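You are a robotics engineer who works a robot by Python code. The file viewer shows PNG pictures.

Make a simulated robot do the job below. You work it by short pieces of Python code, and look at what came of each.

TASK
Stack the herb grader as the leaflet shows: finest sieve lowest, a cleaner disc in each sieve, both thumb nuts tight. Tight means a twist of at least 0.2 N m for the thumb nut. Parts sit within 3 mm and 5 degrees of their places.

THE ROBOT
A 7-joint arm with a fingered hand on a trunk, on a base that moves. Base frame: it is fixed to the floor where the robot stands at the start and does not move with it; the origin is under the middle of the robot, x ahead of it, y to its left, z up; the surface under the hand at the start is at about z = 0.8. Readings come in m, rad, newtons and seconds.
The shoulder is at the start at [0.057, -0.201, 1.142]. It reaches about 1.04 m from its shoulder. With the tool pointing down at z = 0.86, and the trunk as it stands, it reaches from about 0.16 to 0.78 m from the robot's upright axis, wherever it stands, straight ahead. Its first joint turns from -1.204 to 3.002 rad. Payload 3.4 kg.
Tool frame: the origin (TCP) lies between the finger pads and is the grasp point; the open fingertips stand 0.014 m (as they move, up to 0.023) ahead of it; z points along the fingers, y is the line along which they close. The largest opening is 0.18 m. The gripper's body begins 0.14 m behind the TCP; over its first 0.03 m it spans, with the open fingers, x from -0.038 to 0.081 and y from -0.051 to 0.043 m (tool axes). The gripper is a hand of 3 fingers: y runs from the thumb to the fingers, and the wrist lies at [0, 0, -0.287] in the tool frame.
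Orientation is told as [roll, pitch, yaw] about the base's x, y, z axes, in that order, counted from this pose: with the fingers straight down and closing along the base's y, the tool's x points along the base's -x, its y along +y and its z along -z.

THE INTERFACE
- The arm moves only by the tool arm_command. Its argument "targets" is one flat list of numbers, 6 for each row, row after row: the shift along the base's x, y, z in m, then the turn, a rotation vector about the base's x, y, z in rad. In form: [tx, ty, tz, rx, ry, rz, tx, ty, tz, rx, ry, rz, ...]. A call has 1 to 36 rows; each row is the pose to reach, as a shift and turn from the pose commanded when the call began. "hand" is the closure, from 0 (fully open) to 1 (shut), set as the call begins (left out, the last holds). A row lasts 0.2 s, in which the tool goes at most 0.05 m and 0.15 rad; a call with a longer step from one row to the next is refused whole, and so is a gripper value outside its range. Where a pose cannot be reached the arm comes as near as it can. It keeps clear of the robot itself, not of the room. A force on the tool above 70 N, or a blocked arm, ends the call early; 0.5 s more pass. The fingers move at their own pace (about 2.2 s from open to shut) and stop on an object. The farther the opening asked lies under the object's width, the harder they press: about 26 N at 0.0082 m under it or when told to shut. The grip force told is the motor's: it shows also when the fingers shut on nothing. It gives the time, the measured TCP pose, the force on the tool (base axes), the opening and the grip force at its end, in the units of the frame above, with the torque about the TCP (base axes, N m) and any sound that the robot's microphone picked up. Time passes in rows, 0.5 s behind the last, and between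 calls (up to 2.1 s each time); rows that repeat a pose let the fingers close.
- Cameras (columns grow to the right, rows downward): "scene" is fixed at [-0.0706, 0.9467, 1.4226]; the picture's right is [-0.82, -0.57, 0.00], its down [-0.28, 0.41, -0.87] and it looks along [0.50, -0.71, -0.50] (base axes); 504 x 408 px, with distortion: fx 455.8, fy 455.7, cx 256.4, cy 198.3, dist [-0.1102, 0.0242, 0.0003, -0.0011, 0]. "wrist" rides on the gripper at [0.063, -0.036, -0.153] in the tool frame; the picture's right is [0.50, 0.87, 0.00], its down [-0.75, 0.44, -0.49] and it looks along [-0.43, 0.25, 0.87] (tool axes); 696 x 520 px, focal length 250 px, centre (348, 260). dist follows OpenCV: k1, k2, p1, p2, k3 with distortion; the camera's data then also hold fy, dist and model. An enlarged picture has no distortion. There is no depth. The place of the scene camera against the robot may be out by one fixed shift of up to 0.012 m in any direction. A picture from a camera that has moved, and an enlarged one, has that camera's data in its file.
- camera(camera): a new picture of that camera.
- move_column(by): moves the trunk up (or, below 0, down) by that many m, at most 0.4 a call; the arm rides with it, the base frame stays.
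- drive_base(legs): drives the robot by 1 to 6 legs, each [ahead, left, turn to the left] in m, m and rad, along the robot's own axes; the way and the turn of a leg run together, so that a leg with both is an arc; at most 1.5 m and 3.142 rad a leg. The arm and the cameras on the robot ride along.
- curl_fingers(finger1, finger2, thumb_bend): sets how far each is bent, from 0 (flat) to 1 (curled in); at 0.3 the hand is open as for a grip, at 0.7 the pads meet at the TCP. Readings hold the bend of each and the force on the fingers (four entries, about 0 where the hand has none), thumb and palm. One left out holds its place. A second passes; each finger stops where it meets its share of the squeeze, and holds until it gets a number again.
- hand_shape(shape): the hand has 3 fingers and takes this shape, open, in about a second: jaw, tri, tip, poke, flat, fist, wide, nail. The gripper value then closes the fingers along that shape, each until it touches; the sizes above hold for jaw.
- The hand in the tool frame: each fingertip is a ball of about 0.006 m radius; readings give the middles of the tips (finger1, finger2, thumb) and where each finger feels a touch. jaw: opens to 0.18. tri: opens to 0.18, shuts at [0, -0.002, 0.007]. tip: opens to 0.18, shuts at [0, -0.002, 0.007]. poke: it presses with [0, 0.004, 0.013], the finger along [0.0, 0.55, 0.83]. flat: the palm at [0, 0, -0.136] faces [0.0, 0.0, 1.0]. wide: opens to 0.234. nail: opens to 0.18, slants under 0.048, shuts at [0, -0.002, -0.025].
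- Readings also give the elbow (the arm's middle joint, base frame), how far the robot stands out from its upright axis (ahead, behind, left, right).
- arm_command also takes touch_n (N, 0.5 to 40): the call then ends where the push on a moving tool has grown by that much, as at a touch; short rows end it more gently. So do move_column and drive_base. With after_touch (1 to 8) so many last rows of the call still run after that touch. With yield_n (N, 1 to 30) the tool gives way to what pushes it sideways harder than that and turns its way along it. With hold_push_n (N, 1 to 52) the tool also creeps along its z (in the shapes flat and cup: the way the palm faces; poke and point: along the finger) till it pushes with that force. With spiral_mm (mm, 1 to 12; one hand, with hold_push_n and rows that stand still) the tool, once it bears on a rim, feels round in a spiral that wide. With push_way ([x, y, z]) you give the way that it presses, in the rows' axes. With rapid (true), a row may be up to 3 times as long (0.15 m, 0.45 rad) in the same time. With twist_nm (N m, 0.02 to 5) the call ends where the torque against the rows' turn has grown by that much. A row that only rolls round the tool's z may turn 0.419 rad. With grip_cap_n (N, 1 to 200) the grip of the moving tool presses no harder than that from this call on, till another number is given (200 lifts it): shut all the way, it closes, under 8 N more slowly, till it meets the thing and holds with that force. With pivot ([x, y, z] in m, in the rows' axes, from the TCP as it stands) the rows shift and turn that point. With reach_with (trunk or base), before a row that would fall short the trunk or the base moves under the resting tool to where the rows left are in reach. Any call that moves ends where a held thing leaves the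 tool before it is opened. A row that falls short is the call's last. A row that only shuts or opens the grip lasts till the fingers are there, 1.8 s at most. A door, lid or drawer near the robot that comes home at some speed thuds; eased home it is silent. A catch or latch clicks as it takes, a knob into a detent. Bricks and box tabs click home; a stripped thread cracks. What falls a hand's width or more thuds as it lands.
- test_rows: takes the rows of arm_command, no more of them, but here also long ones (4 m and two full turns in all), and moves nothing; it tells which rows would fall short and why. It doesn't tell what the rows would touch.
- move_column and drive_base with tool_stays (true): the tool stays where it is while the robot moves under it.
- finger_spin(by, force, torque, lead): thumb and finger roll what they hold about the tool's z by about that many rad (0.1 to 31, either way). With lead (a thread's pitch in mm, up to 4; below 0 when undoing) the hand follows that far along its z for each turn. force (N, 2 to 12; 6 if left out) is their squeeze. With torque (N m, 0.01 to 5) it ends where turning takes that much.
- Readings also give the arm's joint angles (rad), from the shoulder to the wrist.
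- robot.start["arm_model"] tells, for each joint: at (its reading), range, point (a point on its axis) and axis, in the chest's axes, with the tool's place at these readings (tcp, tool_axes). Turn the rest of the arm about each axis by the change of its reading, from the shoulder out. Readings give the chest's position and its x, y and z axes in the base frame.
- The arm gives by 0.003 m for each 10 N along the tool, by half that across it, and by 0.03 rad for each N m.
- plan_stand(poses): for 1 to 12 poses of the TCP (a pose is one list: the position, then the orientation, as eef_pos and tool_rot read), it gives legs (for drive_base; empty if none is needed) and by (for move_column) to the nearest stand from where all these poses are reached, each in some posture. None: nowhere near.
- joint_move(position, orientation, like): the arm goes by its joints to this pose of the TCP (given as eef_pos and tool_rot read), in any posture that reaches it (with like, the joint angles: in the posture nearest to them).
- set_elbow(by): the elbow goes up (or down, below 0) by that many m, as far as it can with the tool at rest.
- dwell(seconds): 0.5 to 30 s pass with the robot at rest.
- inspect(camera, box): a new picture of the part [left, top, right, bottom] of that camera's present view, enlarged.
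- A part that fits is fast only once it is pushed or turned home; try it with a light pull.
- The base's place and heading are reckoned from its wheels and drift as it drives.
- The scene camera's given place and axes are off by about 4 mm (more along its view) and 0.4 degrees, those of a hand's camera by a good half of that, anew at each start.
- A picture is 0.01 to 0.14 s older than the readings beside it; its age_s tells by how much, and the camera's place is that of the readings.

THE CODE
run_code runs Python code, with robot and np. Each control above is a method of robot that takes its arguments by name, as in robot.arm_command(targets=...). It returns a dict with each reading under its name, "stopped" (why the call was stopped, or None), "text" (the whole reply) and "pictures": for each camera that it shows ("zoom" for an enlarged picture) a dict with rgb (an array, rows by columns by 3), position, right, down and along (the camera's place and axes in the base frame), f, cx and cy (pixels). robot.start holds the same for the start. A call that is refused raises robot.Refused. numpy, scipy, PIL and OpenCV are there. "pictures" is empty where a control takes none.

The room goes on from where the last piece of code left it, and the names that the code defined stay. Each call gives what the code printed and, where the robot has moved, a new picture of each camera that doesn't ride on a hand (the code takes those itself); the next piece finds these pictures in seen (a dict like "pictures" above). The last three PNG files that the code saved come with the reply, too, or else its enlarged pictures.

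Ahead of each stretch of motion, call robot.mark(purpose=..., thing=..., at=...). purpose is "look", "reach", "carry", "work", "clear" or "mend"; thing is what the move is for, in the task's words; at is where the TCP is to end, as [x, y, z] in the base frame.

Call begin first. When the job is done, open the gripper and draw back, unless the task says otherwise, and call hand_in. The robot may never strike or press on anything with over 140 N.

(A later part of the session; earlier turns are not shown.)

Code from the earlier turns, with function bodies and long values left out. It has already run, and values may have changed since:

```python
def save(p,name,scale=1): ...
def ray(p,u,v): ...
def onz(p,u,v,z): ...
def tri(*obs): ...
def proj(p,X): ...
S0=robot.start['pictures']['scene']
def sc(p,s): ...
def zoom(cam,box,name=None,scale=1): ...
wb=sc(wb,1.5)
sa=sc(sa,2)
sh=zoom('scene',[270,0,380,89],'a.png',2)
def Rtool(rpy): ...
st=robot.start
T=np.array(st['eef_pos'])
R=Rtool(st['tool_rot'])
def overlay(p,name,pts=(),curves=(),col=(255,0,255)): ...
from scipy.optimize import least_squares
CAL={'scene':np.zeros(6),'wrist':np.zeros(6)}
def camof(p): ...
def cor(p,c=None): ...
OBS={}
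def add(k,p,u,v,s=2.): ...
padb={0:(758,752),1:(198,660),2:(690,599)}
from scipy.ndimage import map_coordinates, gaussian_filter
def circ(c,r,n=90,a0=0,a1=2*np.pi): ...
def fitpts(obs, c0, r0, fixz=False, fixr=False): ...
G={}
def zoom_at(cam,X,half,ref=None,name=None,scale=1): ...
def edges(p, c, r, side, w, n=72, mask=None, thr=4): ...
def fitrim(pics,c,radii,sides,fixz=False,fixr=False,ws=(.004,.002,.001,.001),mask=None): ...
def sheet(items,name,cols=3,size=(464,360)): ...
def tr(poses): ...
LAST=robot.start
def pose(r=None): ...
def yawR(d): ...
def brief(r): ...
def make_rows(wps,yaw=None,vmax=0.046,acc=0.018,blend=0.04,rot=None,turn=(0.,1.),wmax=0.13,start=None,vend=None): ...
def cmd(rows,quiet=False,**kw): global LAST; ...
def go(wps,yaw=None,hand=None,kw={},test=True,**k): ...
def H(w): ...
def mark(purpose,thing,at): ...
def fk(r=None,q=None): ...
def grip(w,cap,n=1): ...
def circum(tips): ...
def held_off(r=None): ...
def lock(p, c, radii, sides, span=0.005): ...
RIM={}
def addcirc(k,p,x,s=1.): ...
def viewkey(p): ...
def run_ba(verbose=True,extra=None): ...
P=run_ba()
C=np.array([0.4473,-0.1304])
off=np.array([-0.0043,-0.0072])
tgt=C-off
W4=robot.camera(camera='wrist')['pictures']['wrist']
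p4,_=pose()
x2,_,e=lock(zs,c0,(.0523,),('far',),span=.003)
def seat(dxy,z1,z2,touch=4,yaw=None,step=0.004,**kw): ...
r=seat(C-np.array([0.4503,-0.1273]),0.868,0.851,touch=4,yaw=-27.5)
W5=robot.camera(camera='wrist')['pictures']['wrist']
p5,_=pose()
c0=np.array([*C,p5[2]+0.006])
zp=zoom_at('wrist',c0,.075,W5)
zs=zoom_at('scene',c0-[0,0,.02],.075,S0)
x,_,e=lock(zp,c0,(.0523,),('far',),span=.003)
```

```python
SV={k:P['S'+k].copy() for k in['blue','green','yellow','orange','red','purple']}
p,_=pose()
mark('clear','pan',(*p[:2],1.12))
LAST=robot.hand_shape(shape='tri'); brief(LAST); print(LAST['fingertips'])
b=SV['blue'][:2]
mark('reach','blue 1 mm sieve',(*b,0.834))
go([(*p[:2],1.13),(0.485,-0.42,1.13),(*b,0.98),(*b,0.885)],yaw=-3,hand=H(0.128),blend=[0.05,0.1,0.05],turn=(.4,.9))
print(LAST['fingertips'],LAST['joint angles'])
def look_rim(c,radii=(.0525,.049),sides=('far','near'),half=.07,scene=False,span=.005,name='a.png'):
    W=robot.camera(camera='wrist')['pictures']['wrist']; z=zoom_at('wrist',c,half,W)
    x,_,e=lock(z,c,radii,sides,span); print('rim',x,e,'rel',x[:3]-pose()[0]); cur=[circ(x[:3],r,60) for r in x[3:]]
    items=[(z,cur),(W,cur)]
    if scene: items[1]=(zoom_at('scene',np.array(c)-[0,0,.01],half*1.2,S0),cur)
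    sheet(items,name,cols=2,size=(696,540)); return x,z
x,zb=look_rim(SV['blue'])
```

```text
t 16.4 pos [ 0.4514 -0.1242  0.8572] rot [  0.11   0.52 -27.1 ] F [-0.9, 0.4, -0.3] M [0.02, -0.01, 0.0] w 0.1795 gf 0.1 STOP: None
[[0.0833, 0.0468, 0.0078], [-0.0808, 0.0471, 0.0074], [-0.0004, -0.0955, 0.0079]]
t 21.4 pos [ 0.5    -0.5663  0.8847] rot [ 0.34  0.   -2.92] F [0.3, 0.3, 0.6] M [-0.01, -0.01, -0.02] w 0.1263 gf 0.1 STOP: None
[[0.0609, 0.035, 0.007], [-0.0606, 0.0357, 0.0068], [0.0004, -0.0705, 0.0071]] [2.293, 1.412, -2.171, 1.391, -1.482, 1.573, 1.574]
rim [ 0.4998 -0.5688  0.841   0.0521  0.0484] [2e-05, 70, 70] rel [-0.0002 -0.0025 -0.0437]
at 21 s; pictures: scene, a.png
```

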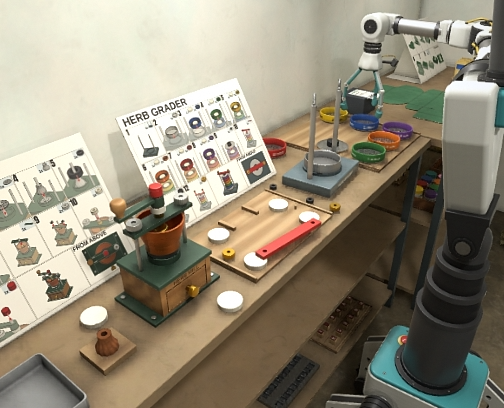

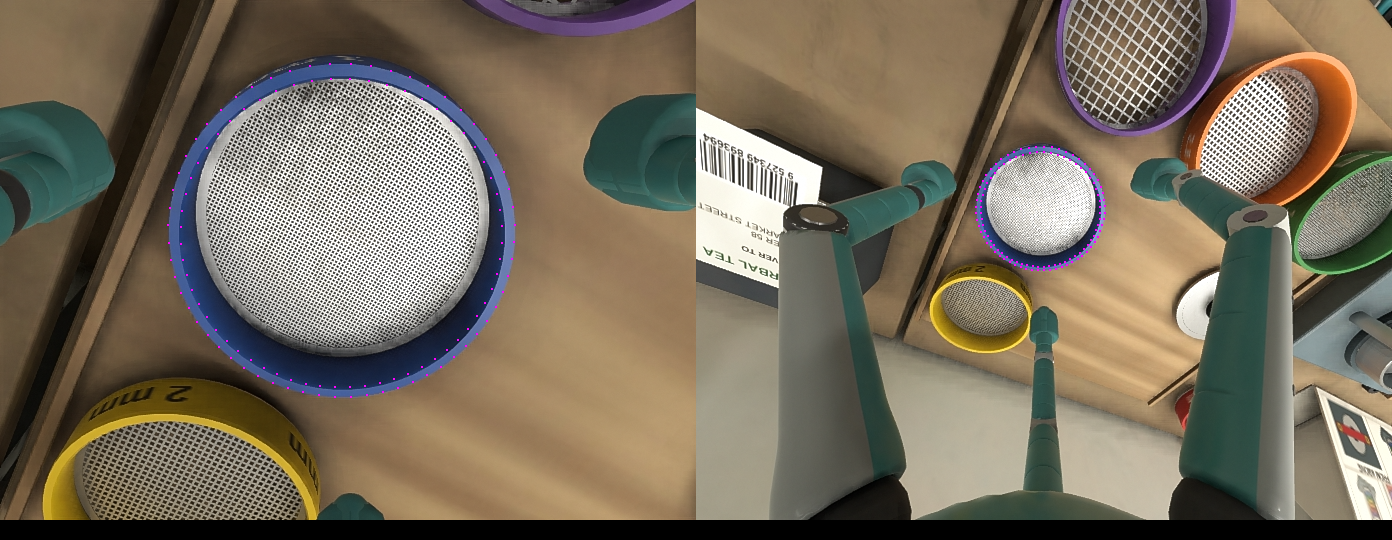

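```python
b=np.array([0.5002,-0.5688])
go([(*b,0.86),(*b,0.835)],yaw=-3,acc=0.012,turn=(0,.5))
r=grip(0.09,8); print(held_off(),circum(r['fingertips']))
x,z=look_rim(np.array([*(pose()[0][:2]+held_off()[0]),0.840]),scene=True)
```

```text
t 22.6 pos [ 0.5022 -0.5677  0.835 ] rot [-0.06 -0.17 -2.86] F [-1.1, 0.6, 0.7] M [0.0, 0.01, -0.02] w 0.1263 gf 0.0 STOP: None
t 23.5 pos [ 0.5024 -0.5675  0.8351] rot [ 0.06 -0.17 -2.86] F [0.5, 0.3, 1.1] M [0.05, 0.0, -0.05] w 0.0995 gf 7.5 STOP: None
ff [6.2, 5.5, 0.0, 0.0, 5.8, 0.0] tips [[0.0489, 0.0293, 0.0075], [-0.0488, 0.0285, 0.0073], [-0.0004, -0.056, 0.007]]
(array([-0.0003,  0.0005]), np.float64(0.056506364414308764)) (array([0.0003, 0.0005]), np.float64(0.056506364414308764))
rim [ 0.5008 -0.5684  0.84    0.0523  0.0487] [5e-05, 70, 71] rel [-0.0016 -0.0009  0.0049]
at 24 s; pictures: scene, a.png
```

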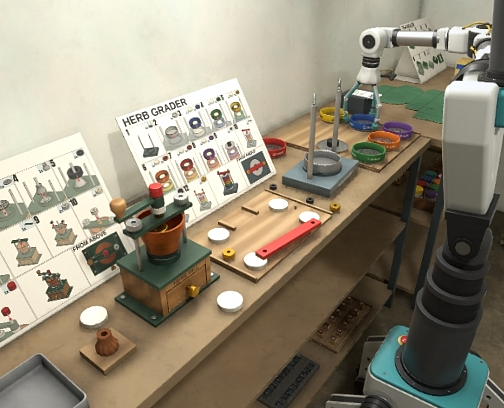

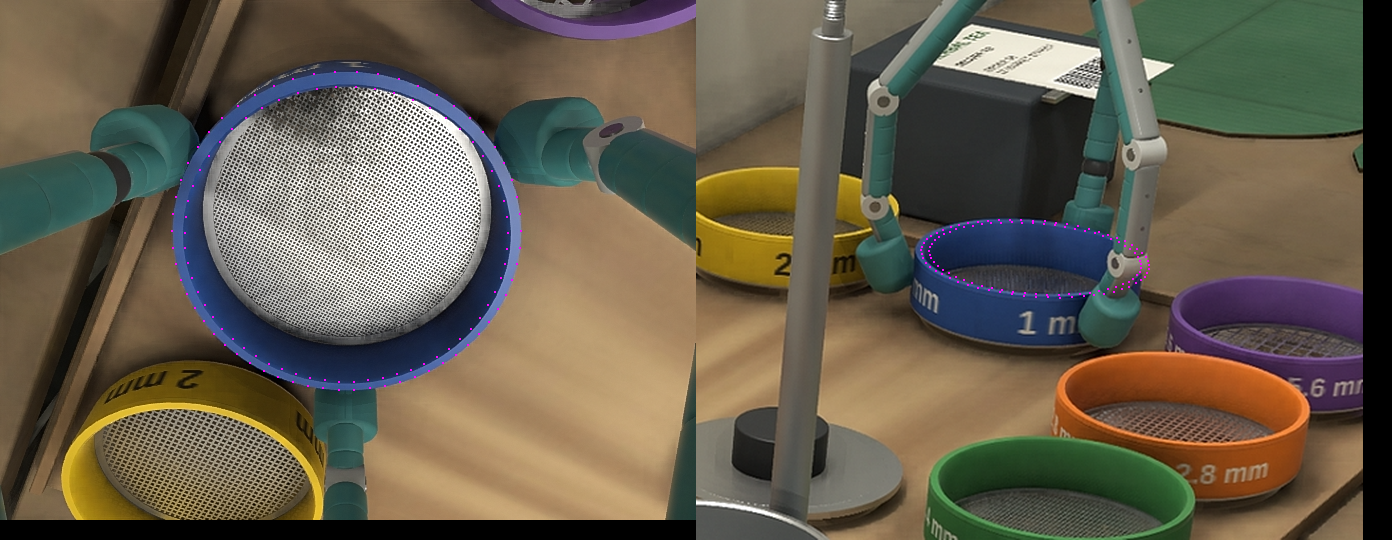

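```python
def make_rows(wps,yaw=None,vmax=0.046,acc=0.018,blend=0.04,rot=None,turn=(0.,1.),wmax=0.135,start=None,vend=None,alat=0.014):
    p0,r0=start or pose(); P=[p0]+[np.array(w,float) for w in wps]
    bl=list(blend) if np.ndim(blend) else [blend]*(len(P)-2)
    pts=[P[0]]
    for i in range(1,len(P)-1):
        a,b,c=P[i-1],P[i],P[i+1]; la,lc=np.linalg.norm(b-a),np.linalg.norm(c-b)
        da=min(bl[i-1],la*(.95 if i==1 else .5)); dc=min(bl[i-1],lc*(.95 if i==len(P)-2 else .5))
        s=b+(a-b)*da/max(la,1e-9); e=b+(c-b)*dc/max(lc,1e-9)
        for t in np.linspace(0,1,120): pts.append((1-t)**2*s+2*t*(1-t)*b+t*t*e)
    pts.append(P[-1]); pts=np.array(pts); L=np.concatenate([[0],np.cumsum(np.linalg.norm(np.diff(pts,axis=0),axis=1))]); tot=max(L[-1],1e-6)
    N=400; s=np.linspace(0,tot,N); ds=tot/(N-1); X=np.stack([np.interp(s,L,pts[:,j]) for j in range(3)],1)
    Xs=X; k=np.zeros(N); m=max(1,int(0.006/ds)); m=min(m,N//4)
    k[m:-m]=np.linalg.norm(X[2*m:]-2*X[m:-m]+X[:-2*m],axis=1)/(m*ds)**2
    rt=rot if rot is not None else (yawR(yaw) if yaw is not None else r0)
    rv=(rt*r0.inv()).as_rotvec(); ang=np.linalg.norm(rv)
    u=np.clip((s/tot-turn[0])/(turn[1]-turn[0]),0,1); u=0.6*u+0.4*(3*u*u-2*u**3); du=np.gradient(u,s)
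    v=np.minimum(vmax,np.sqrt(alat/np.maximum(k,1e-6))); v=np.minimum(v,wmax/np.maximum(ang*du,1e-9)); v[0]=min(v[0],acc*.4); v[-1]=min(v[-1],(vend or acc)*.3)
    for i in range(1,N): v[i]=min(v[i],np.sqrt(v[i-1]**2+2*acc*ds))
    for i in range(N-2,-1,-1): v[i]=min(v[i],np.sqrt(v[i+1]**2+2*(vend or acc)*ds))
    t=np.concatenate([[0],np.cumsum(2*ds/(v[1:]+v[:-1]))]); n=int(np.ceil(t[-1]))
    if n>36: print('rows',n,'squeezed'); n=36
    sr=np.interp(np.arange(1,n+1)/n*t[-1],t,s)
    Xr=np.stack([np.interp(sr,s,X[:,j]) for j in range(3)],1); ur=np.interp(sr,s,u)
    return np.concatenate([Xr-p0,ur[:,None]*rv],1)
YS=32.5
mark('carry','blue 1 mm sieve',(*C,0.886))
wps=[(*pose()[0][:2],0.93),(0.475,-0.36,1.14),(*C,1.14),(*C,0.907)]
rows=make_rows(wps,YS,blend=[0.07,0.09,0.04],turn=(.1,.65)); print(np.round(rows[:,:3]+pose()[0],3),len(rows))
go(wps,YS,blend=[0.07,0.09,0.04],turn=(.1,.65))
print(held_off(),LAST['joint angles'],LAST['elbow'])
p,_=pose()
x,z=look_rim(np.array([*(p[:2]+held_off()[0]),p[2]+0.0045]),scene=True,half=.08)
```

```text
[[ 0.502 -0.568  0.85 ]
 [ 0.502 -0.566  0.883]
 [ 0.501 -0.555  0.925]
 [ 0.498 -0.533  0.963]
 [ 0.494 -0.503  0.996]
 [ 0.49  -0.471  1.027]
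 [ 0.486 -0.44   1.059]
 [ 0.481 -0.409  1.09 ]
 [ 0.477 -0.372  1.115]
 [ 0.472 -0.332  1.132]
 [ 0.466 -0.288  1.139]
 [ 0.461 -0.244  1.14 ]
 [ 0.456 -0.2    1.14 ]
 [ 0.451 -0.163  1.14 ]
 [ 0.449 -0.143  1.132]
 [ 0.448 -0.132  1.115]
 [ 0.447 -0.13   1.083]
 [ 0.447 -0.13   1.039]
 [ 0.447 -0.13   0.995]
 [ 0.447 -0.13   0.951]
 [ 0.447 -0.13   0.921]
 [ 0.447 -0.13   0.907]] 22
t 28.5 pos [ 0.4487 -0.1322  0.9097] rot [-0.17  0.06 31.91] F [0.1, -0.1, -1.0] M [-0.03, 0.0, -0.01] w 0.0989 gf 9.0 STOP: None
(array([-0.0009, -0.0006]), np.float64(0.056003411925716895)) [2.162, 0.798, -1.986, 2.009, -1.312, 1.382, 2.131] [0.3212, -0.457, 1.2613]
rim [ 0.4477 -0.1337  0.9142  0.0519  0.0481] [5e-05, 70, 70] rel [-0.001  -0.0015  0.0045]
at 28 s; pictures: scene, a.png
```

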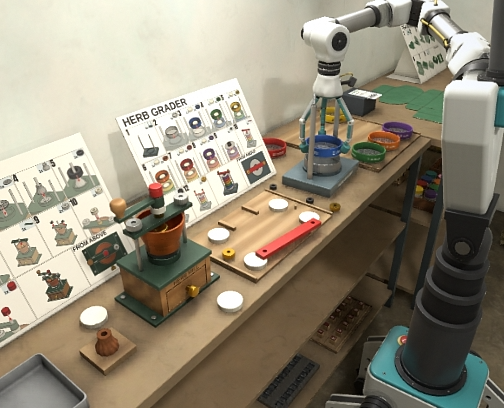

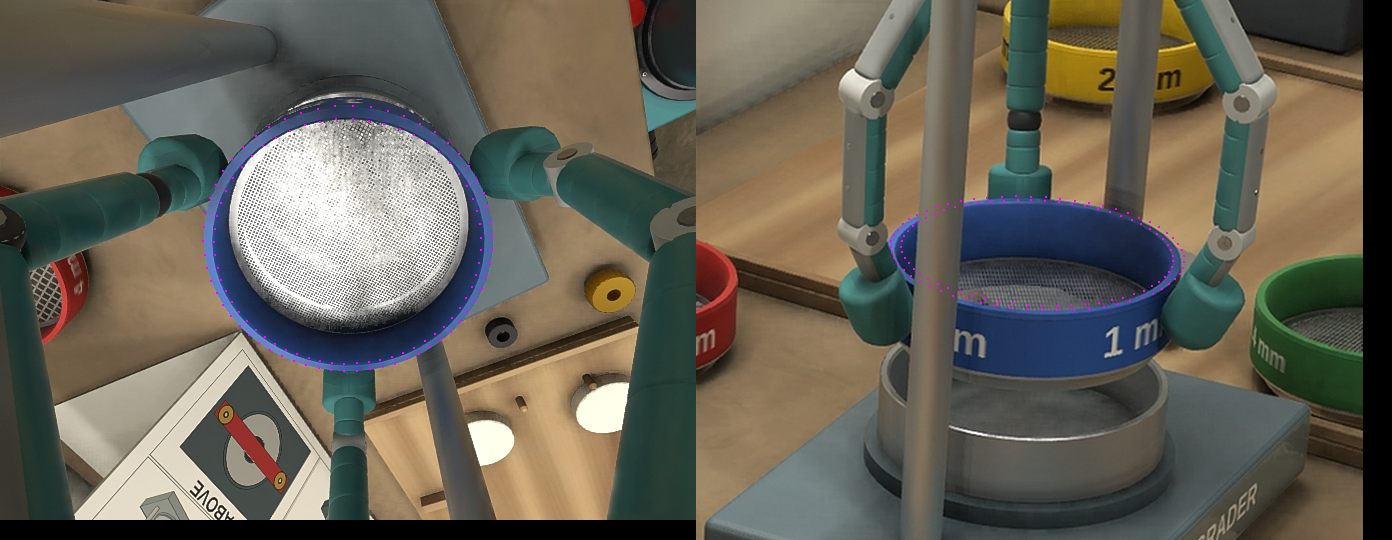

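```python
def relcheck(ztop,zlow,name='a.png',rlow=.0525):
    p,_=pose(); c=np.array([*(p[:2]+held_off()[0]),ztop])
    W=robot.camera(camera='wrist')['pictures']['wrist']; z=zoom_at('wrist',c,.062,W,scale=1.5)
    x,_,e=lock(z,c,(.0525,.0488),('far','near'))
    q=cor(z); o=q['position']; k=.05255/x[3]; xc=o+(x[:3]-o)*k; print('held wrist',xc,e,'rel',xc-p)
    zs=zoom_at('scene',c-[0,0,.02],.07,S0,scale=1.5)
    xs,_,e=lock(zs,xc,(.0525,.049),('far','near')); print('held scene',xs,e, 'lateral diff',np.dot(xs[:3]-xc,cor(zs)['right']))
    d=o[:2]-C; d/=np.linalg.norm(d); cl=np.array([*(C+0.04*d),zlow]); zl=zoom_at('wrist',cl,.04,W,scale=1.5)
    sheet([(zl,[circ((*C,zlow),rlow,120),circ((*C,zlow),.0488,120),circ(xc,.0525,120)]),(zs,[circ((*C,zlow),rlow,60),circ(xc,.0525,60)])],name,cols=2,size=(900,730))
    return xc,xs,zl,zs
xc,xs,zl,zs=relcheck(0.913,0.865)
```

```text
held wrist [ 0.4481 -0.133   0.9125] [4e-05, 70, 71] rel [-0.0006 -0.0008  0.0028]
held scene [ 0.4498 -0.1346  0.9125  0.0529  0.0493] [0.00017, 51, 62] lateral diff -0.0004554696443709717
at 28 s; pictures: a.png
```

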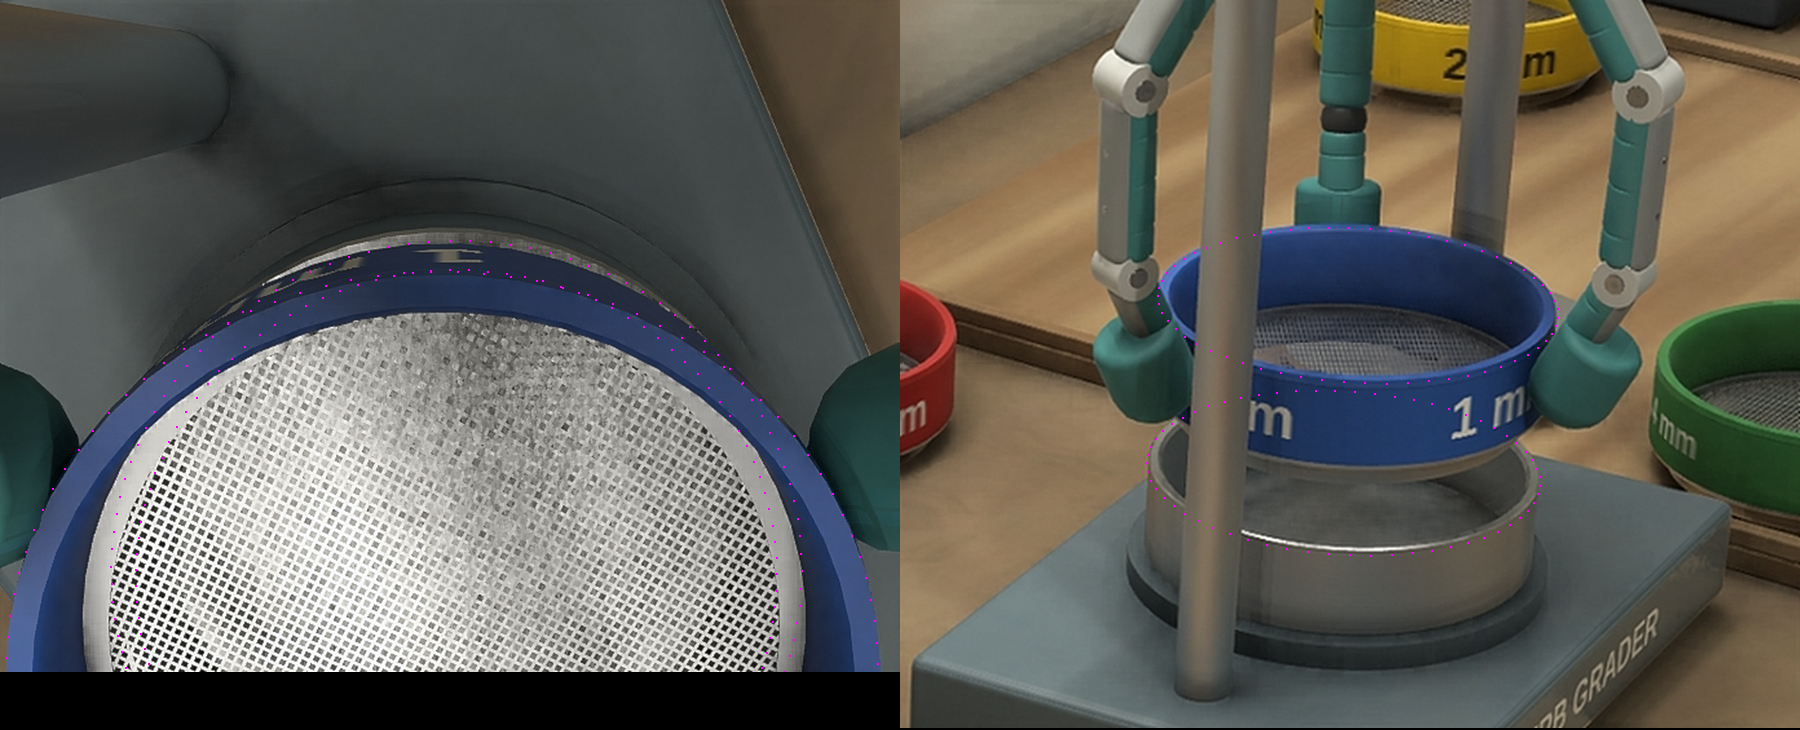

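```python
def arcfit(p,c,r,half_deg=35,span=.004,sign=0):
    q=cor(p); d=q['position'][:2]-np.array(c[:2]); a0=np.arctan2(d[1],d[0]); img=gaussian_filter(np.asarray(p['rgb'],float),(1.2,1.2,0))
    a=a0+np.radians(np.linspace(-half_deg,half_deg,60)); e=np.stack([np.cos(a),np.sin(a),0*a],1); res=[]
    for dx in np.arange(-span,span+1e-9,.0002):
        for dy in np.arange(-span,span+1e-9,.0002):
            X=np.array(c)+[dx,dy,0]+r*e; u1=proj(q,X+.0003*e); u2=proj(q,X-.0003*e)
            D=np.stack([map_coordinates(img[...,k],[u1[:,1],u1[:,0]],order=1)-map_coordinates(img[...,k],[u2[:,1],u2[:,0]],order=1) for k in range(3)],1)
            res.append((np.linalg.norm(D.mean(0)),dx,dy))
    res=np.array(res); o=np.argsort(-res[:,0]); out=[]
    for i in o:
        if all(abs(np.dot(res[i,1:]-w[1:],d/np.linalg.norm(d)))>.001 for w in out): out.append(res[i])
        if len(out)==3: break
    return [(round(w[0],1),np.array(c[:2])+w[1:]) for w in out]
print(arcfit(zl,(*C,.865),.0525))
r=seat(np.array([0.0002,0.0003]),0.897,0.878,touch=4,yaw=YS)
xc,xs,zl,zs=relcheck(pose()[0][2]+0.003,0.865)
```

```text
[(np.float64(68.9), array([ 0.4477, -0.132 ])), (np.float64(66.9), array([ 0.4495, -0.1314])), (np.float64(30.1), array([ 0.4451, -0.1318]))]
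t 30.7 pos [ 0.4464 -0.1306  0.8869] rot [-0.11  0.17 32.49] F [-0.2, -0.4, -1.7] M [0.01, 0.01, -0.01] w 0.0991 gf 7.9 STOP: stopped in row 9: the force on the tool changed by as much as was asked; the commanded pose now lies on the row's line, as far along as the tool got
held wrist [ 0.4463 -0.1323  0.8916] [4e-05, 68, 71] rel [-0.0001 -0.0017  0.0047]
held scene [ 0.4479 -0.1327  0.8916  0.0524  0.0492] [0.0001, 54, 62] lateral diff -0.0010221107731844847
at 31 s; pictures: scene, a.png
```

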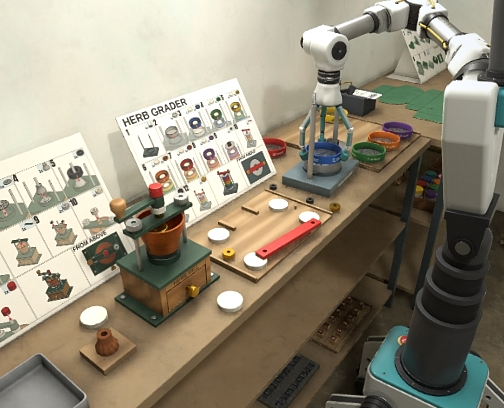

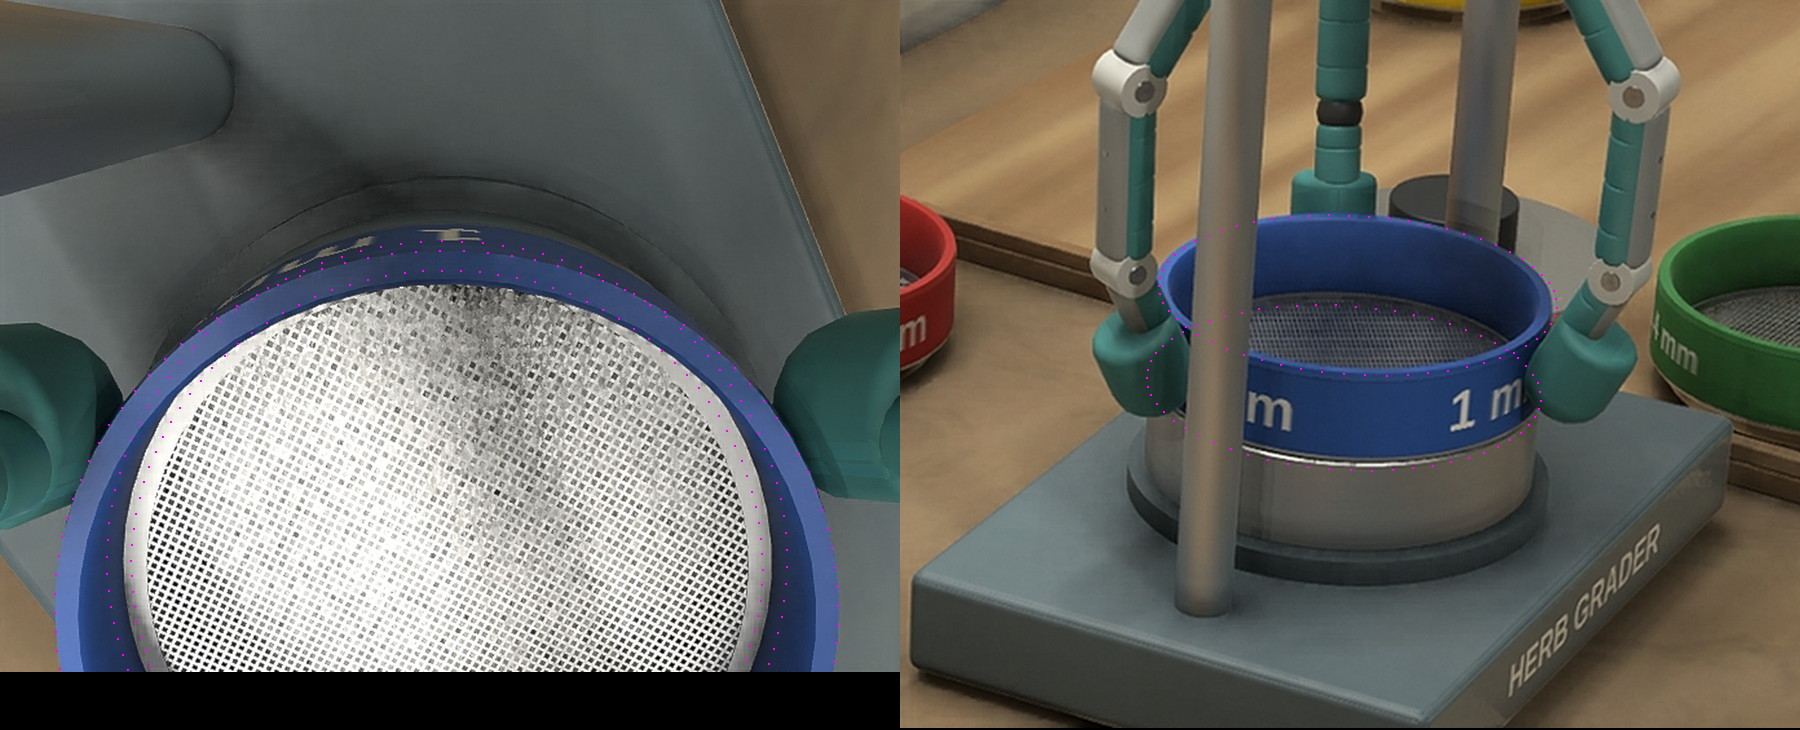

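```python
# mesh level from the earlier view of the blue sieve on the tray (no motion)
for zf in (.812,.816,.820):
    x,_,e=lock(zb,(0.5002,-0.5688,zf),(.0485,),('far',),span=.003); print(zf,x,e)
def release(w,thing,to):
    mark('clear',thing,to); return cmd(np.zeros((1,6)),hand=H(w))
p,_=pose(); release(0.125,'blue 1 mm sieve',(*p[:2],1.12))
d=P['disc'][:2]
mark('reach','cleaner disc',(*d,0.8235))
go([(*p[:2],1.135),(0.45,0.03,1.135),(*d,1.03),(*d,0.875)],yaw=YS,blend=[0.05,0.05,0.05])
print(LAST['joint angles'],LAST['elbow'])
x,zd=look_rim(np.array([*d,.820]),(.0252,),('all',),half=.05)
```

```text
0.812 [ 0.5016 -0.5655  0.812   0.0479] [0.00024, 31, 47]
0.816 [ 0.5007 -0.5683  0.816   0.049 ] [4e-05, 47, 47]
0.82 [ 0.4995 -0.5689  0.82    0.0481] [3e-05, 46, 46]
t 32.1 pos [ 0.4471 -0.1316  0.8871] rot [-0.11  0.17 32.49] F [0.2, 0.0, 0.4] M [0.0, 0.04, 0.0] w 0.1237 gf 0.1 STOP: None
t 36.7 pos [0.4513 0.0955 0.875 ] rot [-0.17 -0.11 33.  ] F [-0.5, -0.1, -0.3] M [-0.03, -0.03, 0.03] w 0.1237 gf 0.1 STOP: None
[2.087, 0.176, -1.979, 1.698, -1.211, 1.213, 2.372] [0.4151, -0.2422, 1.2786]
rim [0.4539 0.0948 0.82   0.0246] [3e-05, 72, 72] rel [ 0.0026 -0.0007 -0.055 ]
at 37 s; pictures: scene, a.png
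```

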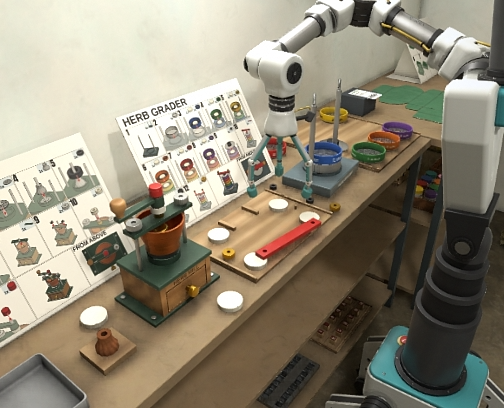

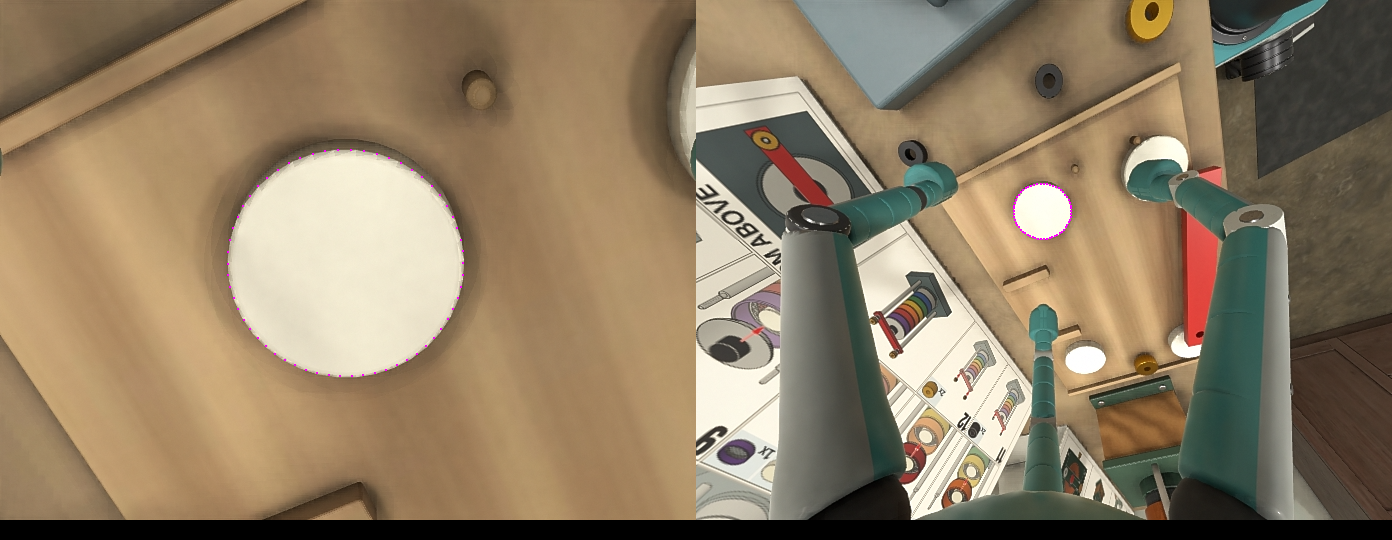

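```python
d=x[:2].copy()
go([(*d,0.85),(*d,0.8238)],yaw=28,hand=H(0.066),acc=0.008,vmax=0.014,turn=(0,.5))
print(LAST['fingertips'])
r=grip(0.035,6); print(held_off(),r.get('touch'))
x,zd=look_rim(np.array([*d,.820]),(.0248,),('all',),half=.055,scene=True)
```

```text
t 38.2 pos [0.4541 0.0939 0.8236] rot [ 0.11 -0.11 27.9 ] F [0.3, -0.4, 0.4] M [0.0, 0.01, 0.01] w 0.0625 gf 0.0 STOP: None
[[0.032, 0.0194, 0.006], [-0.0324, 0.019, 0.007], [0.0, -0.0383, 0.007]]
t 39.1 pos [0.4544 0.0937 0.8239] rot [ 0.11 -0.11 27.9 ] F [0.3, 0.3, -0.5] M [0.0, 0.0, -0.01] w 0.0476 gf 5.9 STOP: None
ff [5.2, 5.2, 0.0, 0.0, 4.9, 0.0] tips [[0.0253, 0.0145, 0.0072], [-0.0259, 0.0135, 0.0072], [0.0005, -0.0288, 0.0071]]
(array([-0.0001,  0.0002]), np.float64(0.029061398026601598)) [[0.021, 0.0117, 0.0072], [-0.0218, 0.0116, 0.0067], [-0.0004, -0.0254, 0.0071]]
rim [0.4537 0.0915 0.82   0.0245] [4e-05, 63, 67] rel [-0.0007 -0.0022 -0.0039]
at 39 s; pictures: scene, a.png
```

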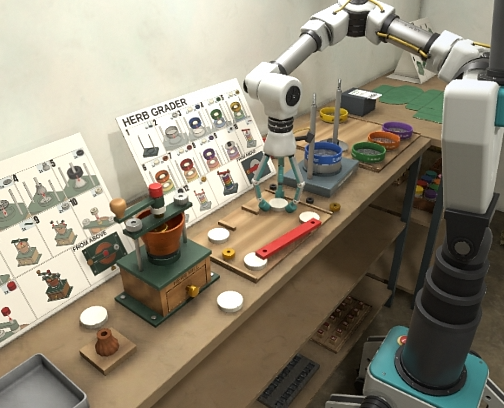

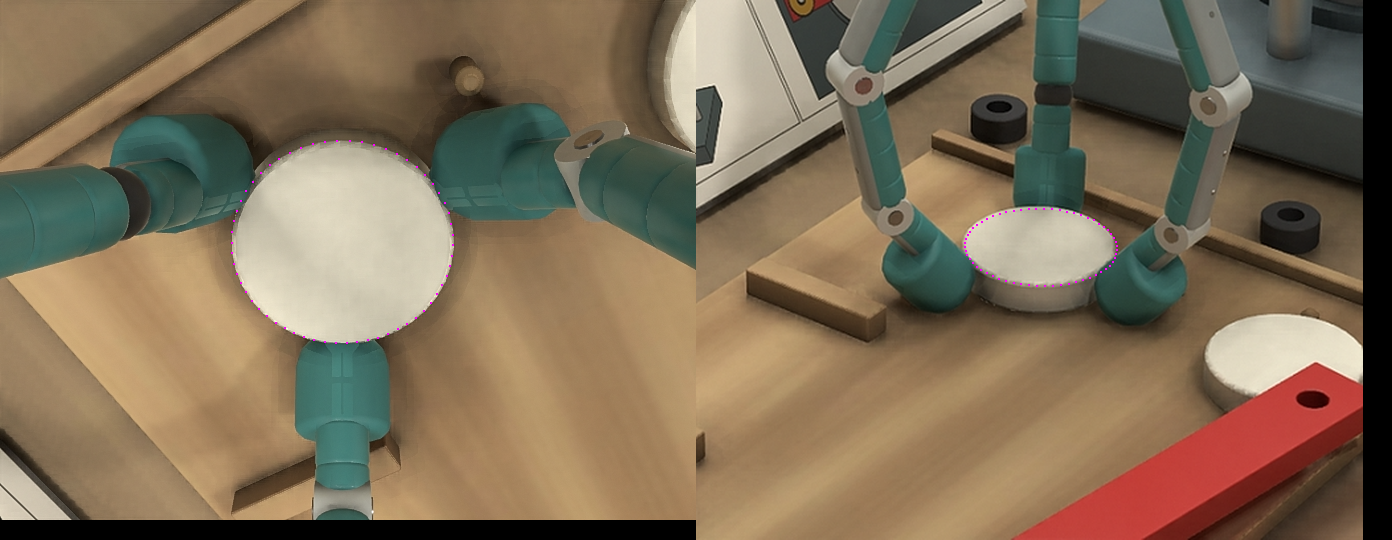

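```python
mark('carry','cleaner disc',(*C,0.885))
p,_=pose()
go([(*p[:2],1.0),(0.449,0.01,1.125),(*C,1.125),(*C,0.92)],yaw=YS,blend=[0.07,0.05,0.04])
def disccheck(zrim,name='a.png'):
    p,_=pose(); W=robot.camera(camera='wrist')['pictures']['wrist']
    z=zoom_at('wrist',(*C,zrim+.01),.062,W,scale=1.3)
    xr,_,e=lock(z,(*C,zrim),(.0525,.0488),('far','near'),span=.005); o=cor(z)['position']; xr2=o+(xr[:3]-o)*.05255/xr[3]; print('rim',xr,e,xr2)
    xd,_,e=lock(z,(*(p[:2]+held_off()[0]),p[2]-.005),(.0247,),('all',),span=.004); print('disc',xd,e,'rel',xd[:3]-p,'tips',held_off())
    zs=zoom_at('scene',(*C,zrim+.005),.07,S0,scale=1.3)
    cur=[circ(xr[:3],xr[3],60),circ(xr[:3],xr[4],60),circ(xd[:3],xd[3],40)]
    sheet([(z,cur),(zs,cur)],name,cols=2,size=(800,650)); print('shift',xr[:2]-xd[:2]); return xr,xd
xr,xd=disccheck(0.8916)
```

```text
t 43.2 pos [ 0.4476 -0.1301  0.9199] rot [-0.11  0.23 32.26] F [-0.2, -0.4, -0.2] M [-0.02, -0.02, -0.02] w 0.047 gf 5.9 STOP: None
rim [ 0.4474 -0.1335  0.8916  0.0523  0.0491] [8e-05, 44, 59] [ 0.4475 -0.1333  0.8909]
disc [ 0.4475 -0.1315  0.9149  0.0251] [5e-05, 59, 67] rel [-0.0001 -0.0014 -0.005 ] tips (array([-0.0001,  0.0002]), np.float64(0.029061398026601598))
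shift [-0.0001 -0.002 ]
at 43 s; pictures: scene, a.png
```

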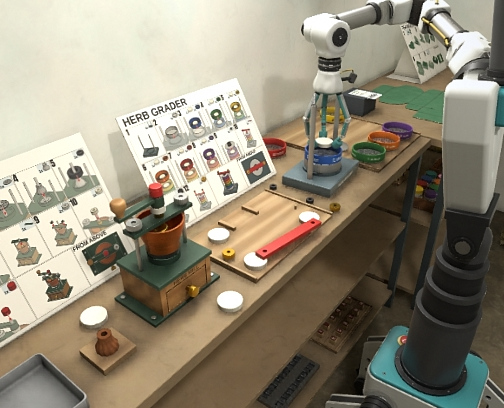

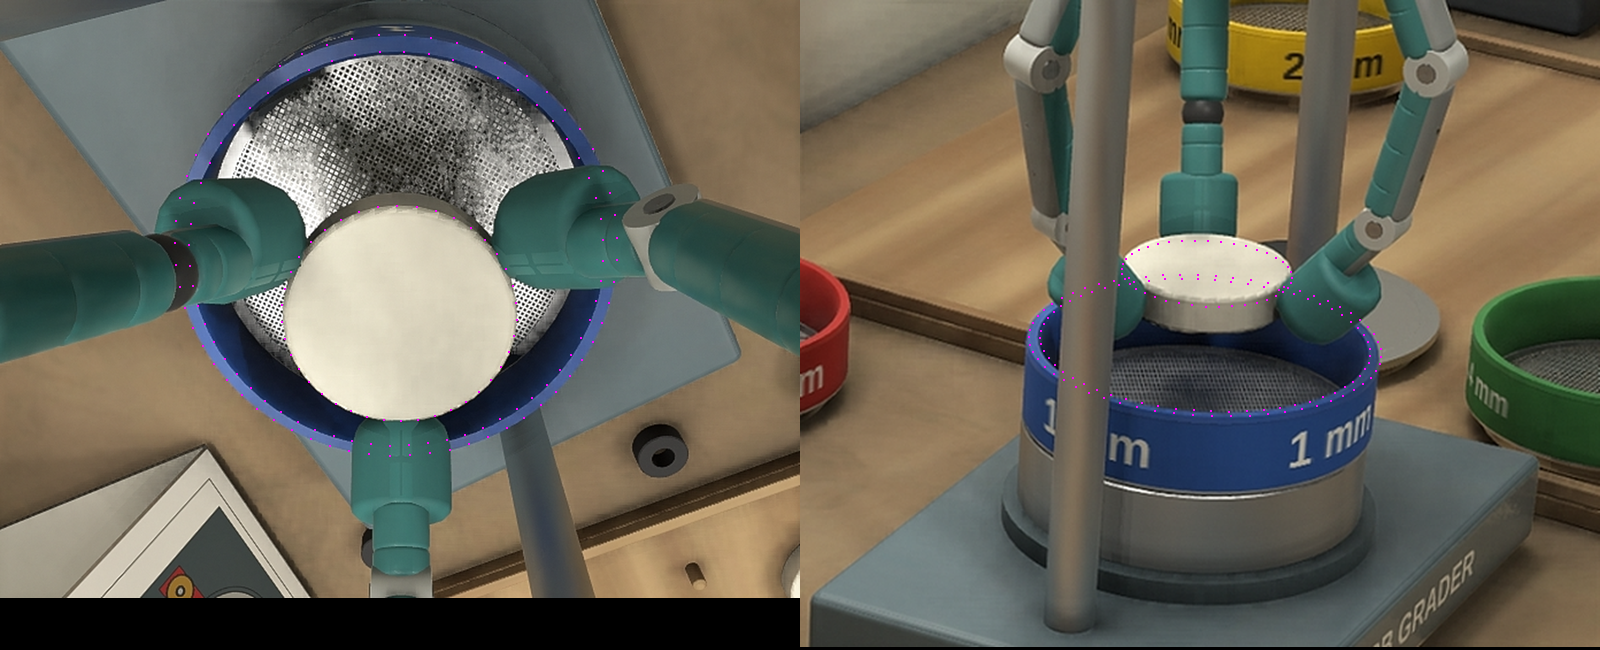

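```python
r=seat(np.array([0,-0.0015]),0.905,0.881,touch=2.5,yaw=YS,step=0.005); print(r['finger forces'],r.get('touch'),r['fingertips'])
xr,xd=disccheck(0.8912)
```

```text
t 45.7 pos [ 0.4482 -0.132   0.8829] rot [ 0.11 -0.23 32.72] F [-1.0, -0.2, 1.9] M [0.0, 0.0, 0.01] w 0.047 gf 6.2 STOP: stopped in row 8: the force on the tool changed by as much as was asked; the commanded pose now lies on the row's line, as far along as the tool got
[5.9, 5.2, 0.0, 0.0, 4.7, 0.0] [[0.022, 0.0117, 0.0075], [-0.0233, 0.0125, 0.0067], [-0.0006, -0.0254, 0.0066]] [[0.0253, 0.0145, 0.0072], [-0.0256, 0.0146, 0.0074], [0.0005, -0.0288, 0.0071]]
rim [ 0.4475 -0.1323  0.8912  0.0523  0.0486] [6e-05, 63, 69] [ 0.4477 -0.1319  0.8904]
disc [ 0.4485 -0.1314  0.8779  0.0252] [0.00018, 44, 63] rel [ 0.0003  0.0006 -0.005 ] tips (array([-0.    ,  0.0004]), np.float64(0.029148238599018474))
shift [-0.001  -0.0009]
at 46 s; pictures: scene, a.png
```

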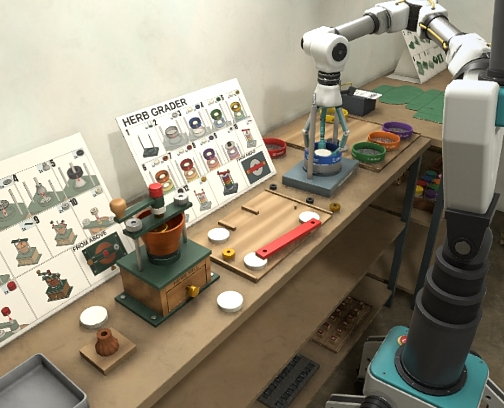

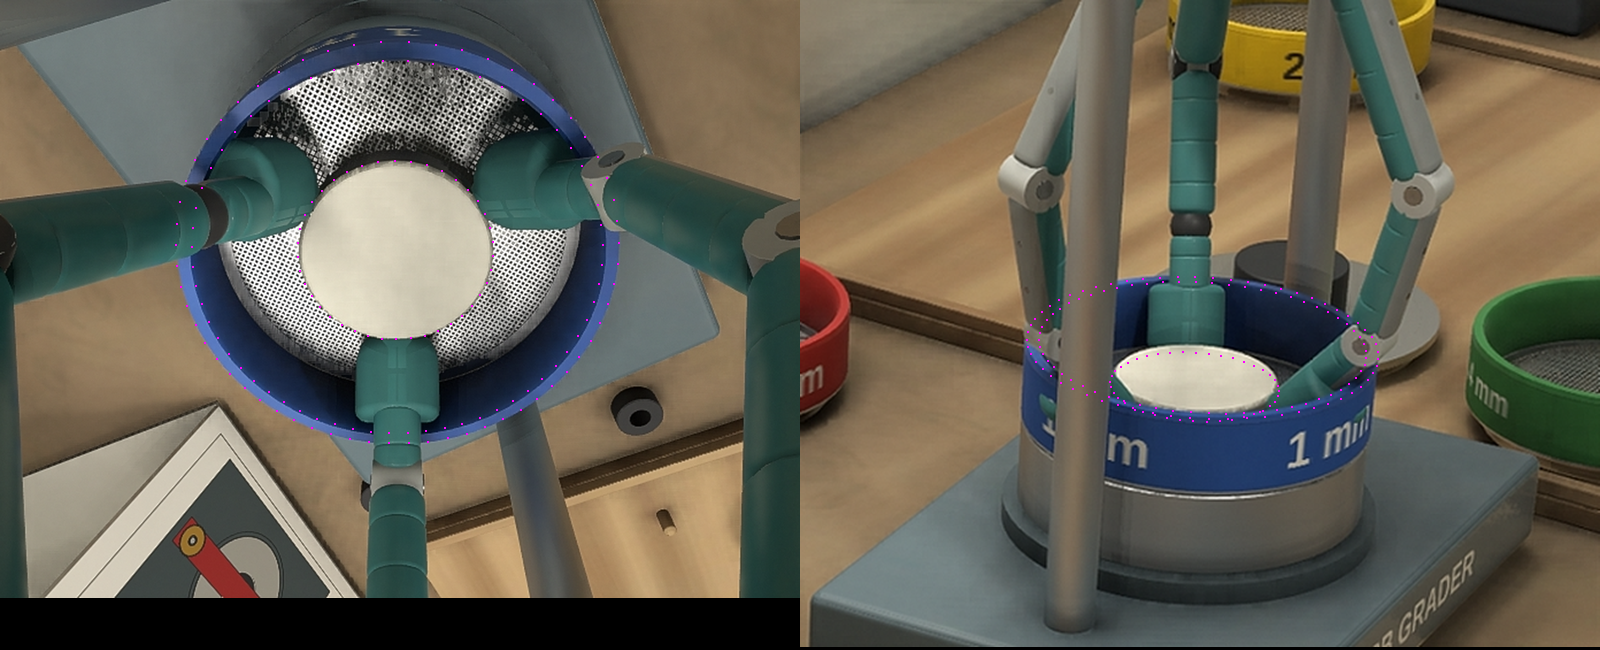

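```python
p,_=pose(); r=release(0.057,'cleaner disc',(*p[:2],1.12)); print(r['finger forces'],r['fingertips'])
go([(*p[:2],0.915),(*p[:2],0.95)],vend=0.05,acc=0.012)
xr,xd=disccheck(0.8912)
W=robot.camera(camera='wrist')['pictures']['wrist']; z=zoom_at('wrist',(*C,.88),.06,W)
xd,_,e=lock(z,(*xr[:2],0.879),(.0247,),('all',),span=.005); print('disc',xd,e,'off',xd[:2]-xr[:2])
```

```text
t 47.3 pos [ 0.4486 -0.1323  0.8834] rot [ 0.11 -0.29 32.72] F [0.2, -1.7, 2.1] M [0.07, 0.03, 0.03] w 0.0555 gf 0.2 STOP: None
[3.1, 3.4, 0.0, 0.0, 0.0, 0.1] [[0.0288, 0.0159, 0.0071], [-0.0272, 0.0163, 0.0079], [-0.0007, -0.0345, 0.0073]]
t 48.8 pos [ 0.4462 -0.1305  0.9497] rot [ 0.   -0.29 32.72] F [-0.7, 0.1, 0.4] M [-0.01, 0.01, -0.03] w 0.0591 gf 0.0 STOP: None
rim [ 0.4464 -0.1288  0.8912  0.0525  0.0489] [4e-05, 56, 60] [ 0.4464 -0.1287  0.8909]
disc [ 0.4424 -0.1333  0.9447  0.0243] [0.00026, 21, 37] rel [-0.0038 -0.0028 -0.005 ] tips (array([-0.0002,  0.0008]), np.float64(0.035266577234857835))
shift [0.0039 0.0046]
disc [ 0.4473 -0.13    0.879   0.0252] [0.00015, 51, 67] off [ 0.0009 -0.0012]
at 49 s; pictures: scene, a.png
```

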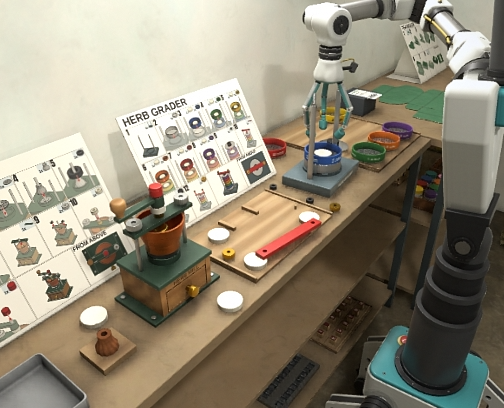

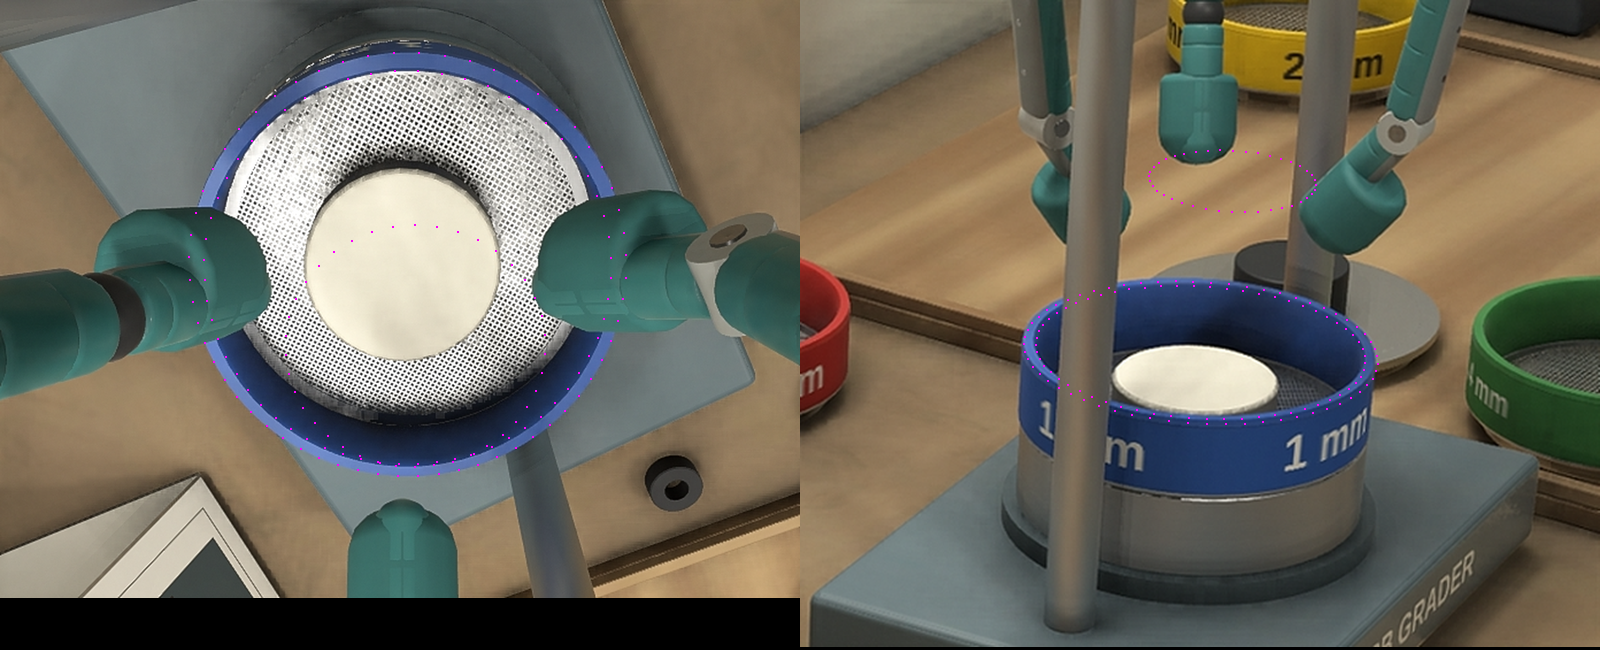

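```python
LM={'sp1':(P['sp1'],.0098),'sp2':(P['sp2'],.0098),'nut1':(P['nut1'],.014)}
def landmarks(names=('sp1','sp2','nut1'),name='b.png'):
    W=robot.camera(camera='wrist')['pictures']['wrist']; items=[]; out={}
    for k in names:
        X,r_=LM[k]; u,v=proj(cor(W),X)[0]
        if not(20<u<676 and 20<v<500): continue
        z=zoom_at('wrist',X,.02,W); x,_,e=lock(z,X,(r_,),('far',),span=.004); out[k]=x[:2]-X[:2]; print(k,x,e,'bias',out[k]); items.append((z,[circ(x[:3],x[3],30)]))
    d=cor(W)['position'][:2]-C; d/=np.linalg.norm(d); z=zoom_at('wrist',(*(C+.04*d),.84),.045,W)
    print('ring arc',arcfit(z,(*C,.8403),.0571)); items.append((z,[circ((*C,.8403),.0571)]))
    sheet(items,name,cols=2,size=(600,450)); return out
landmarks()
def stackview(levels,name='a.png'):
    zs=zoom_at('scene',(*C,np.mean(levels)),max(.075,(max(levels)-min(levels))*.75),S0,scale=2)
    sheet([(zs,[circ((*C,z),.0525,60) for z in levels]+[circ((*C,.8403),.0571,60)])],name,cols=1,size=(1008,816)); return zs
zs=stackview([.865,.891])
```

```text
sp1 [0.4045 0.0127 0.8104 0.0099] [3e-05, 36, 36] bias [-0.0008 -0.0004]
sp2 [ 0.5034 -0.0353  0.8104  0.0571] [7e-05, 4, 5] bias [-0.0225 -0.0405]
nut1 [0.332  0.0099 0.8157 0.0138] [0.0001, 31, 34] bias [-0.0009 -0.0013]
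ring arc [(np.float64(21.8), array([ 0.4465, -0.1302])), (np.float64(7.4), array([ 0.4465, -0.1314])), (np.float64(5.8), array([ 0.4495, -0.1264]))]
at 49 s; pictures: b.png, a.png
```

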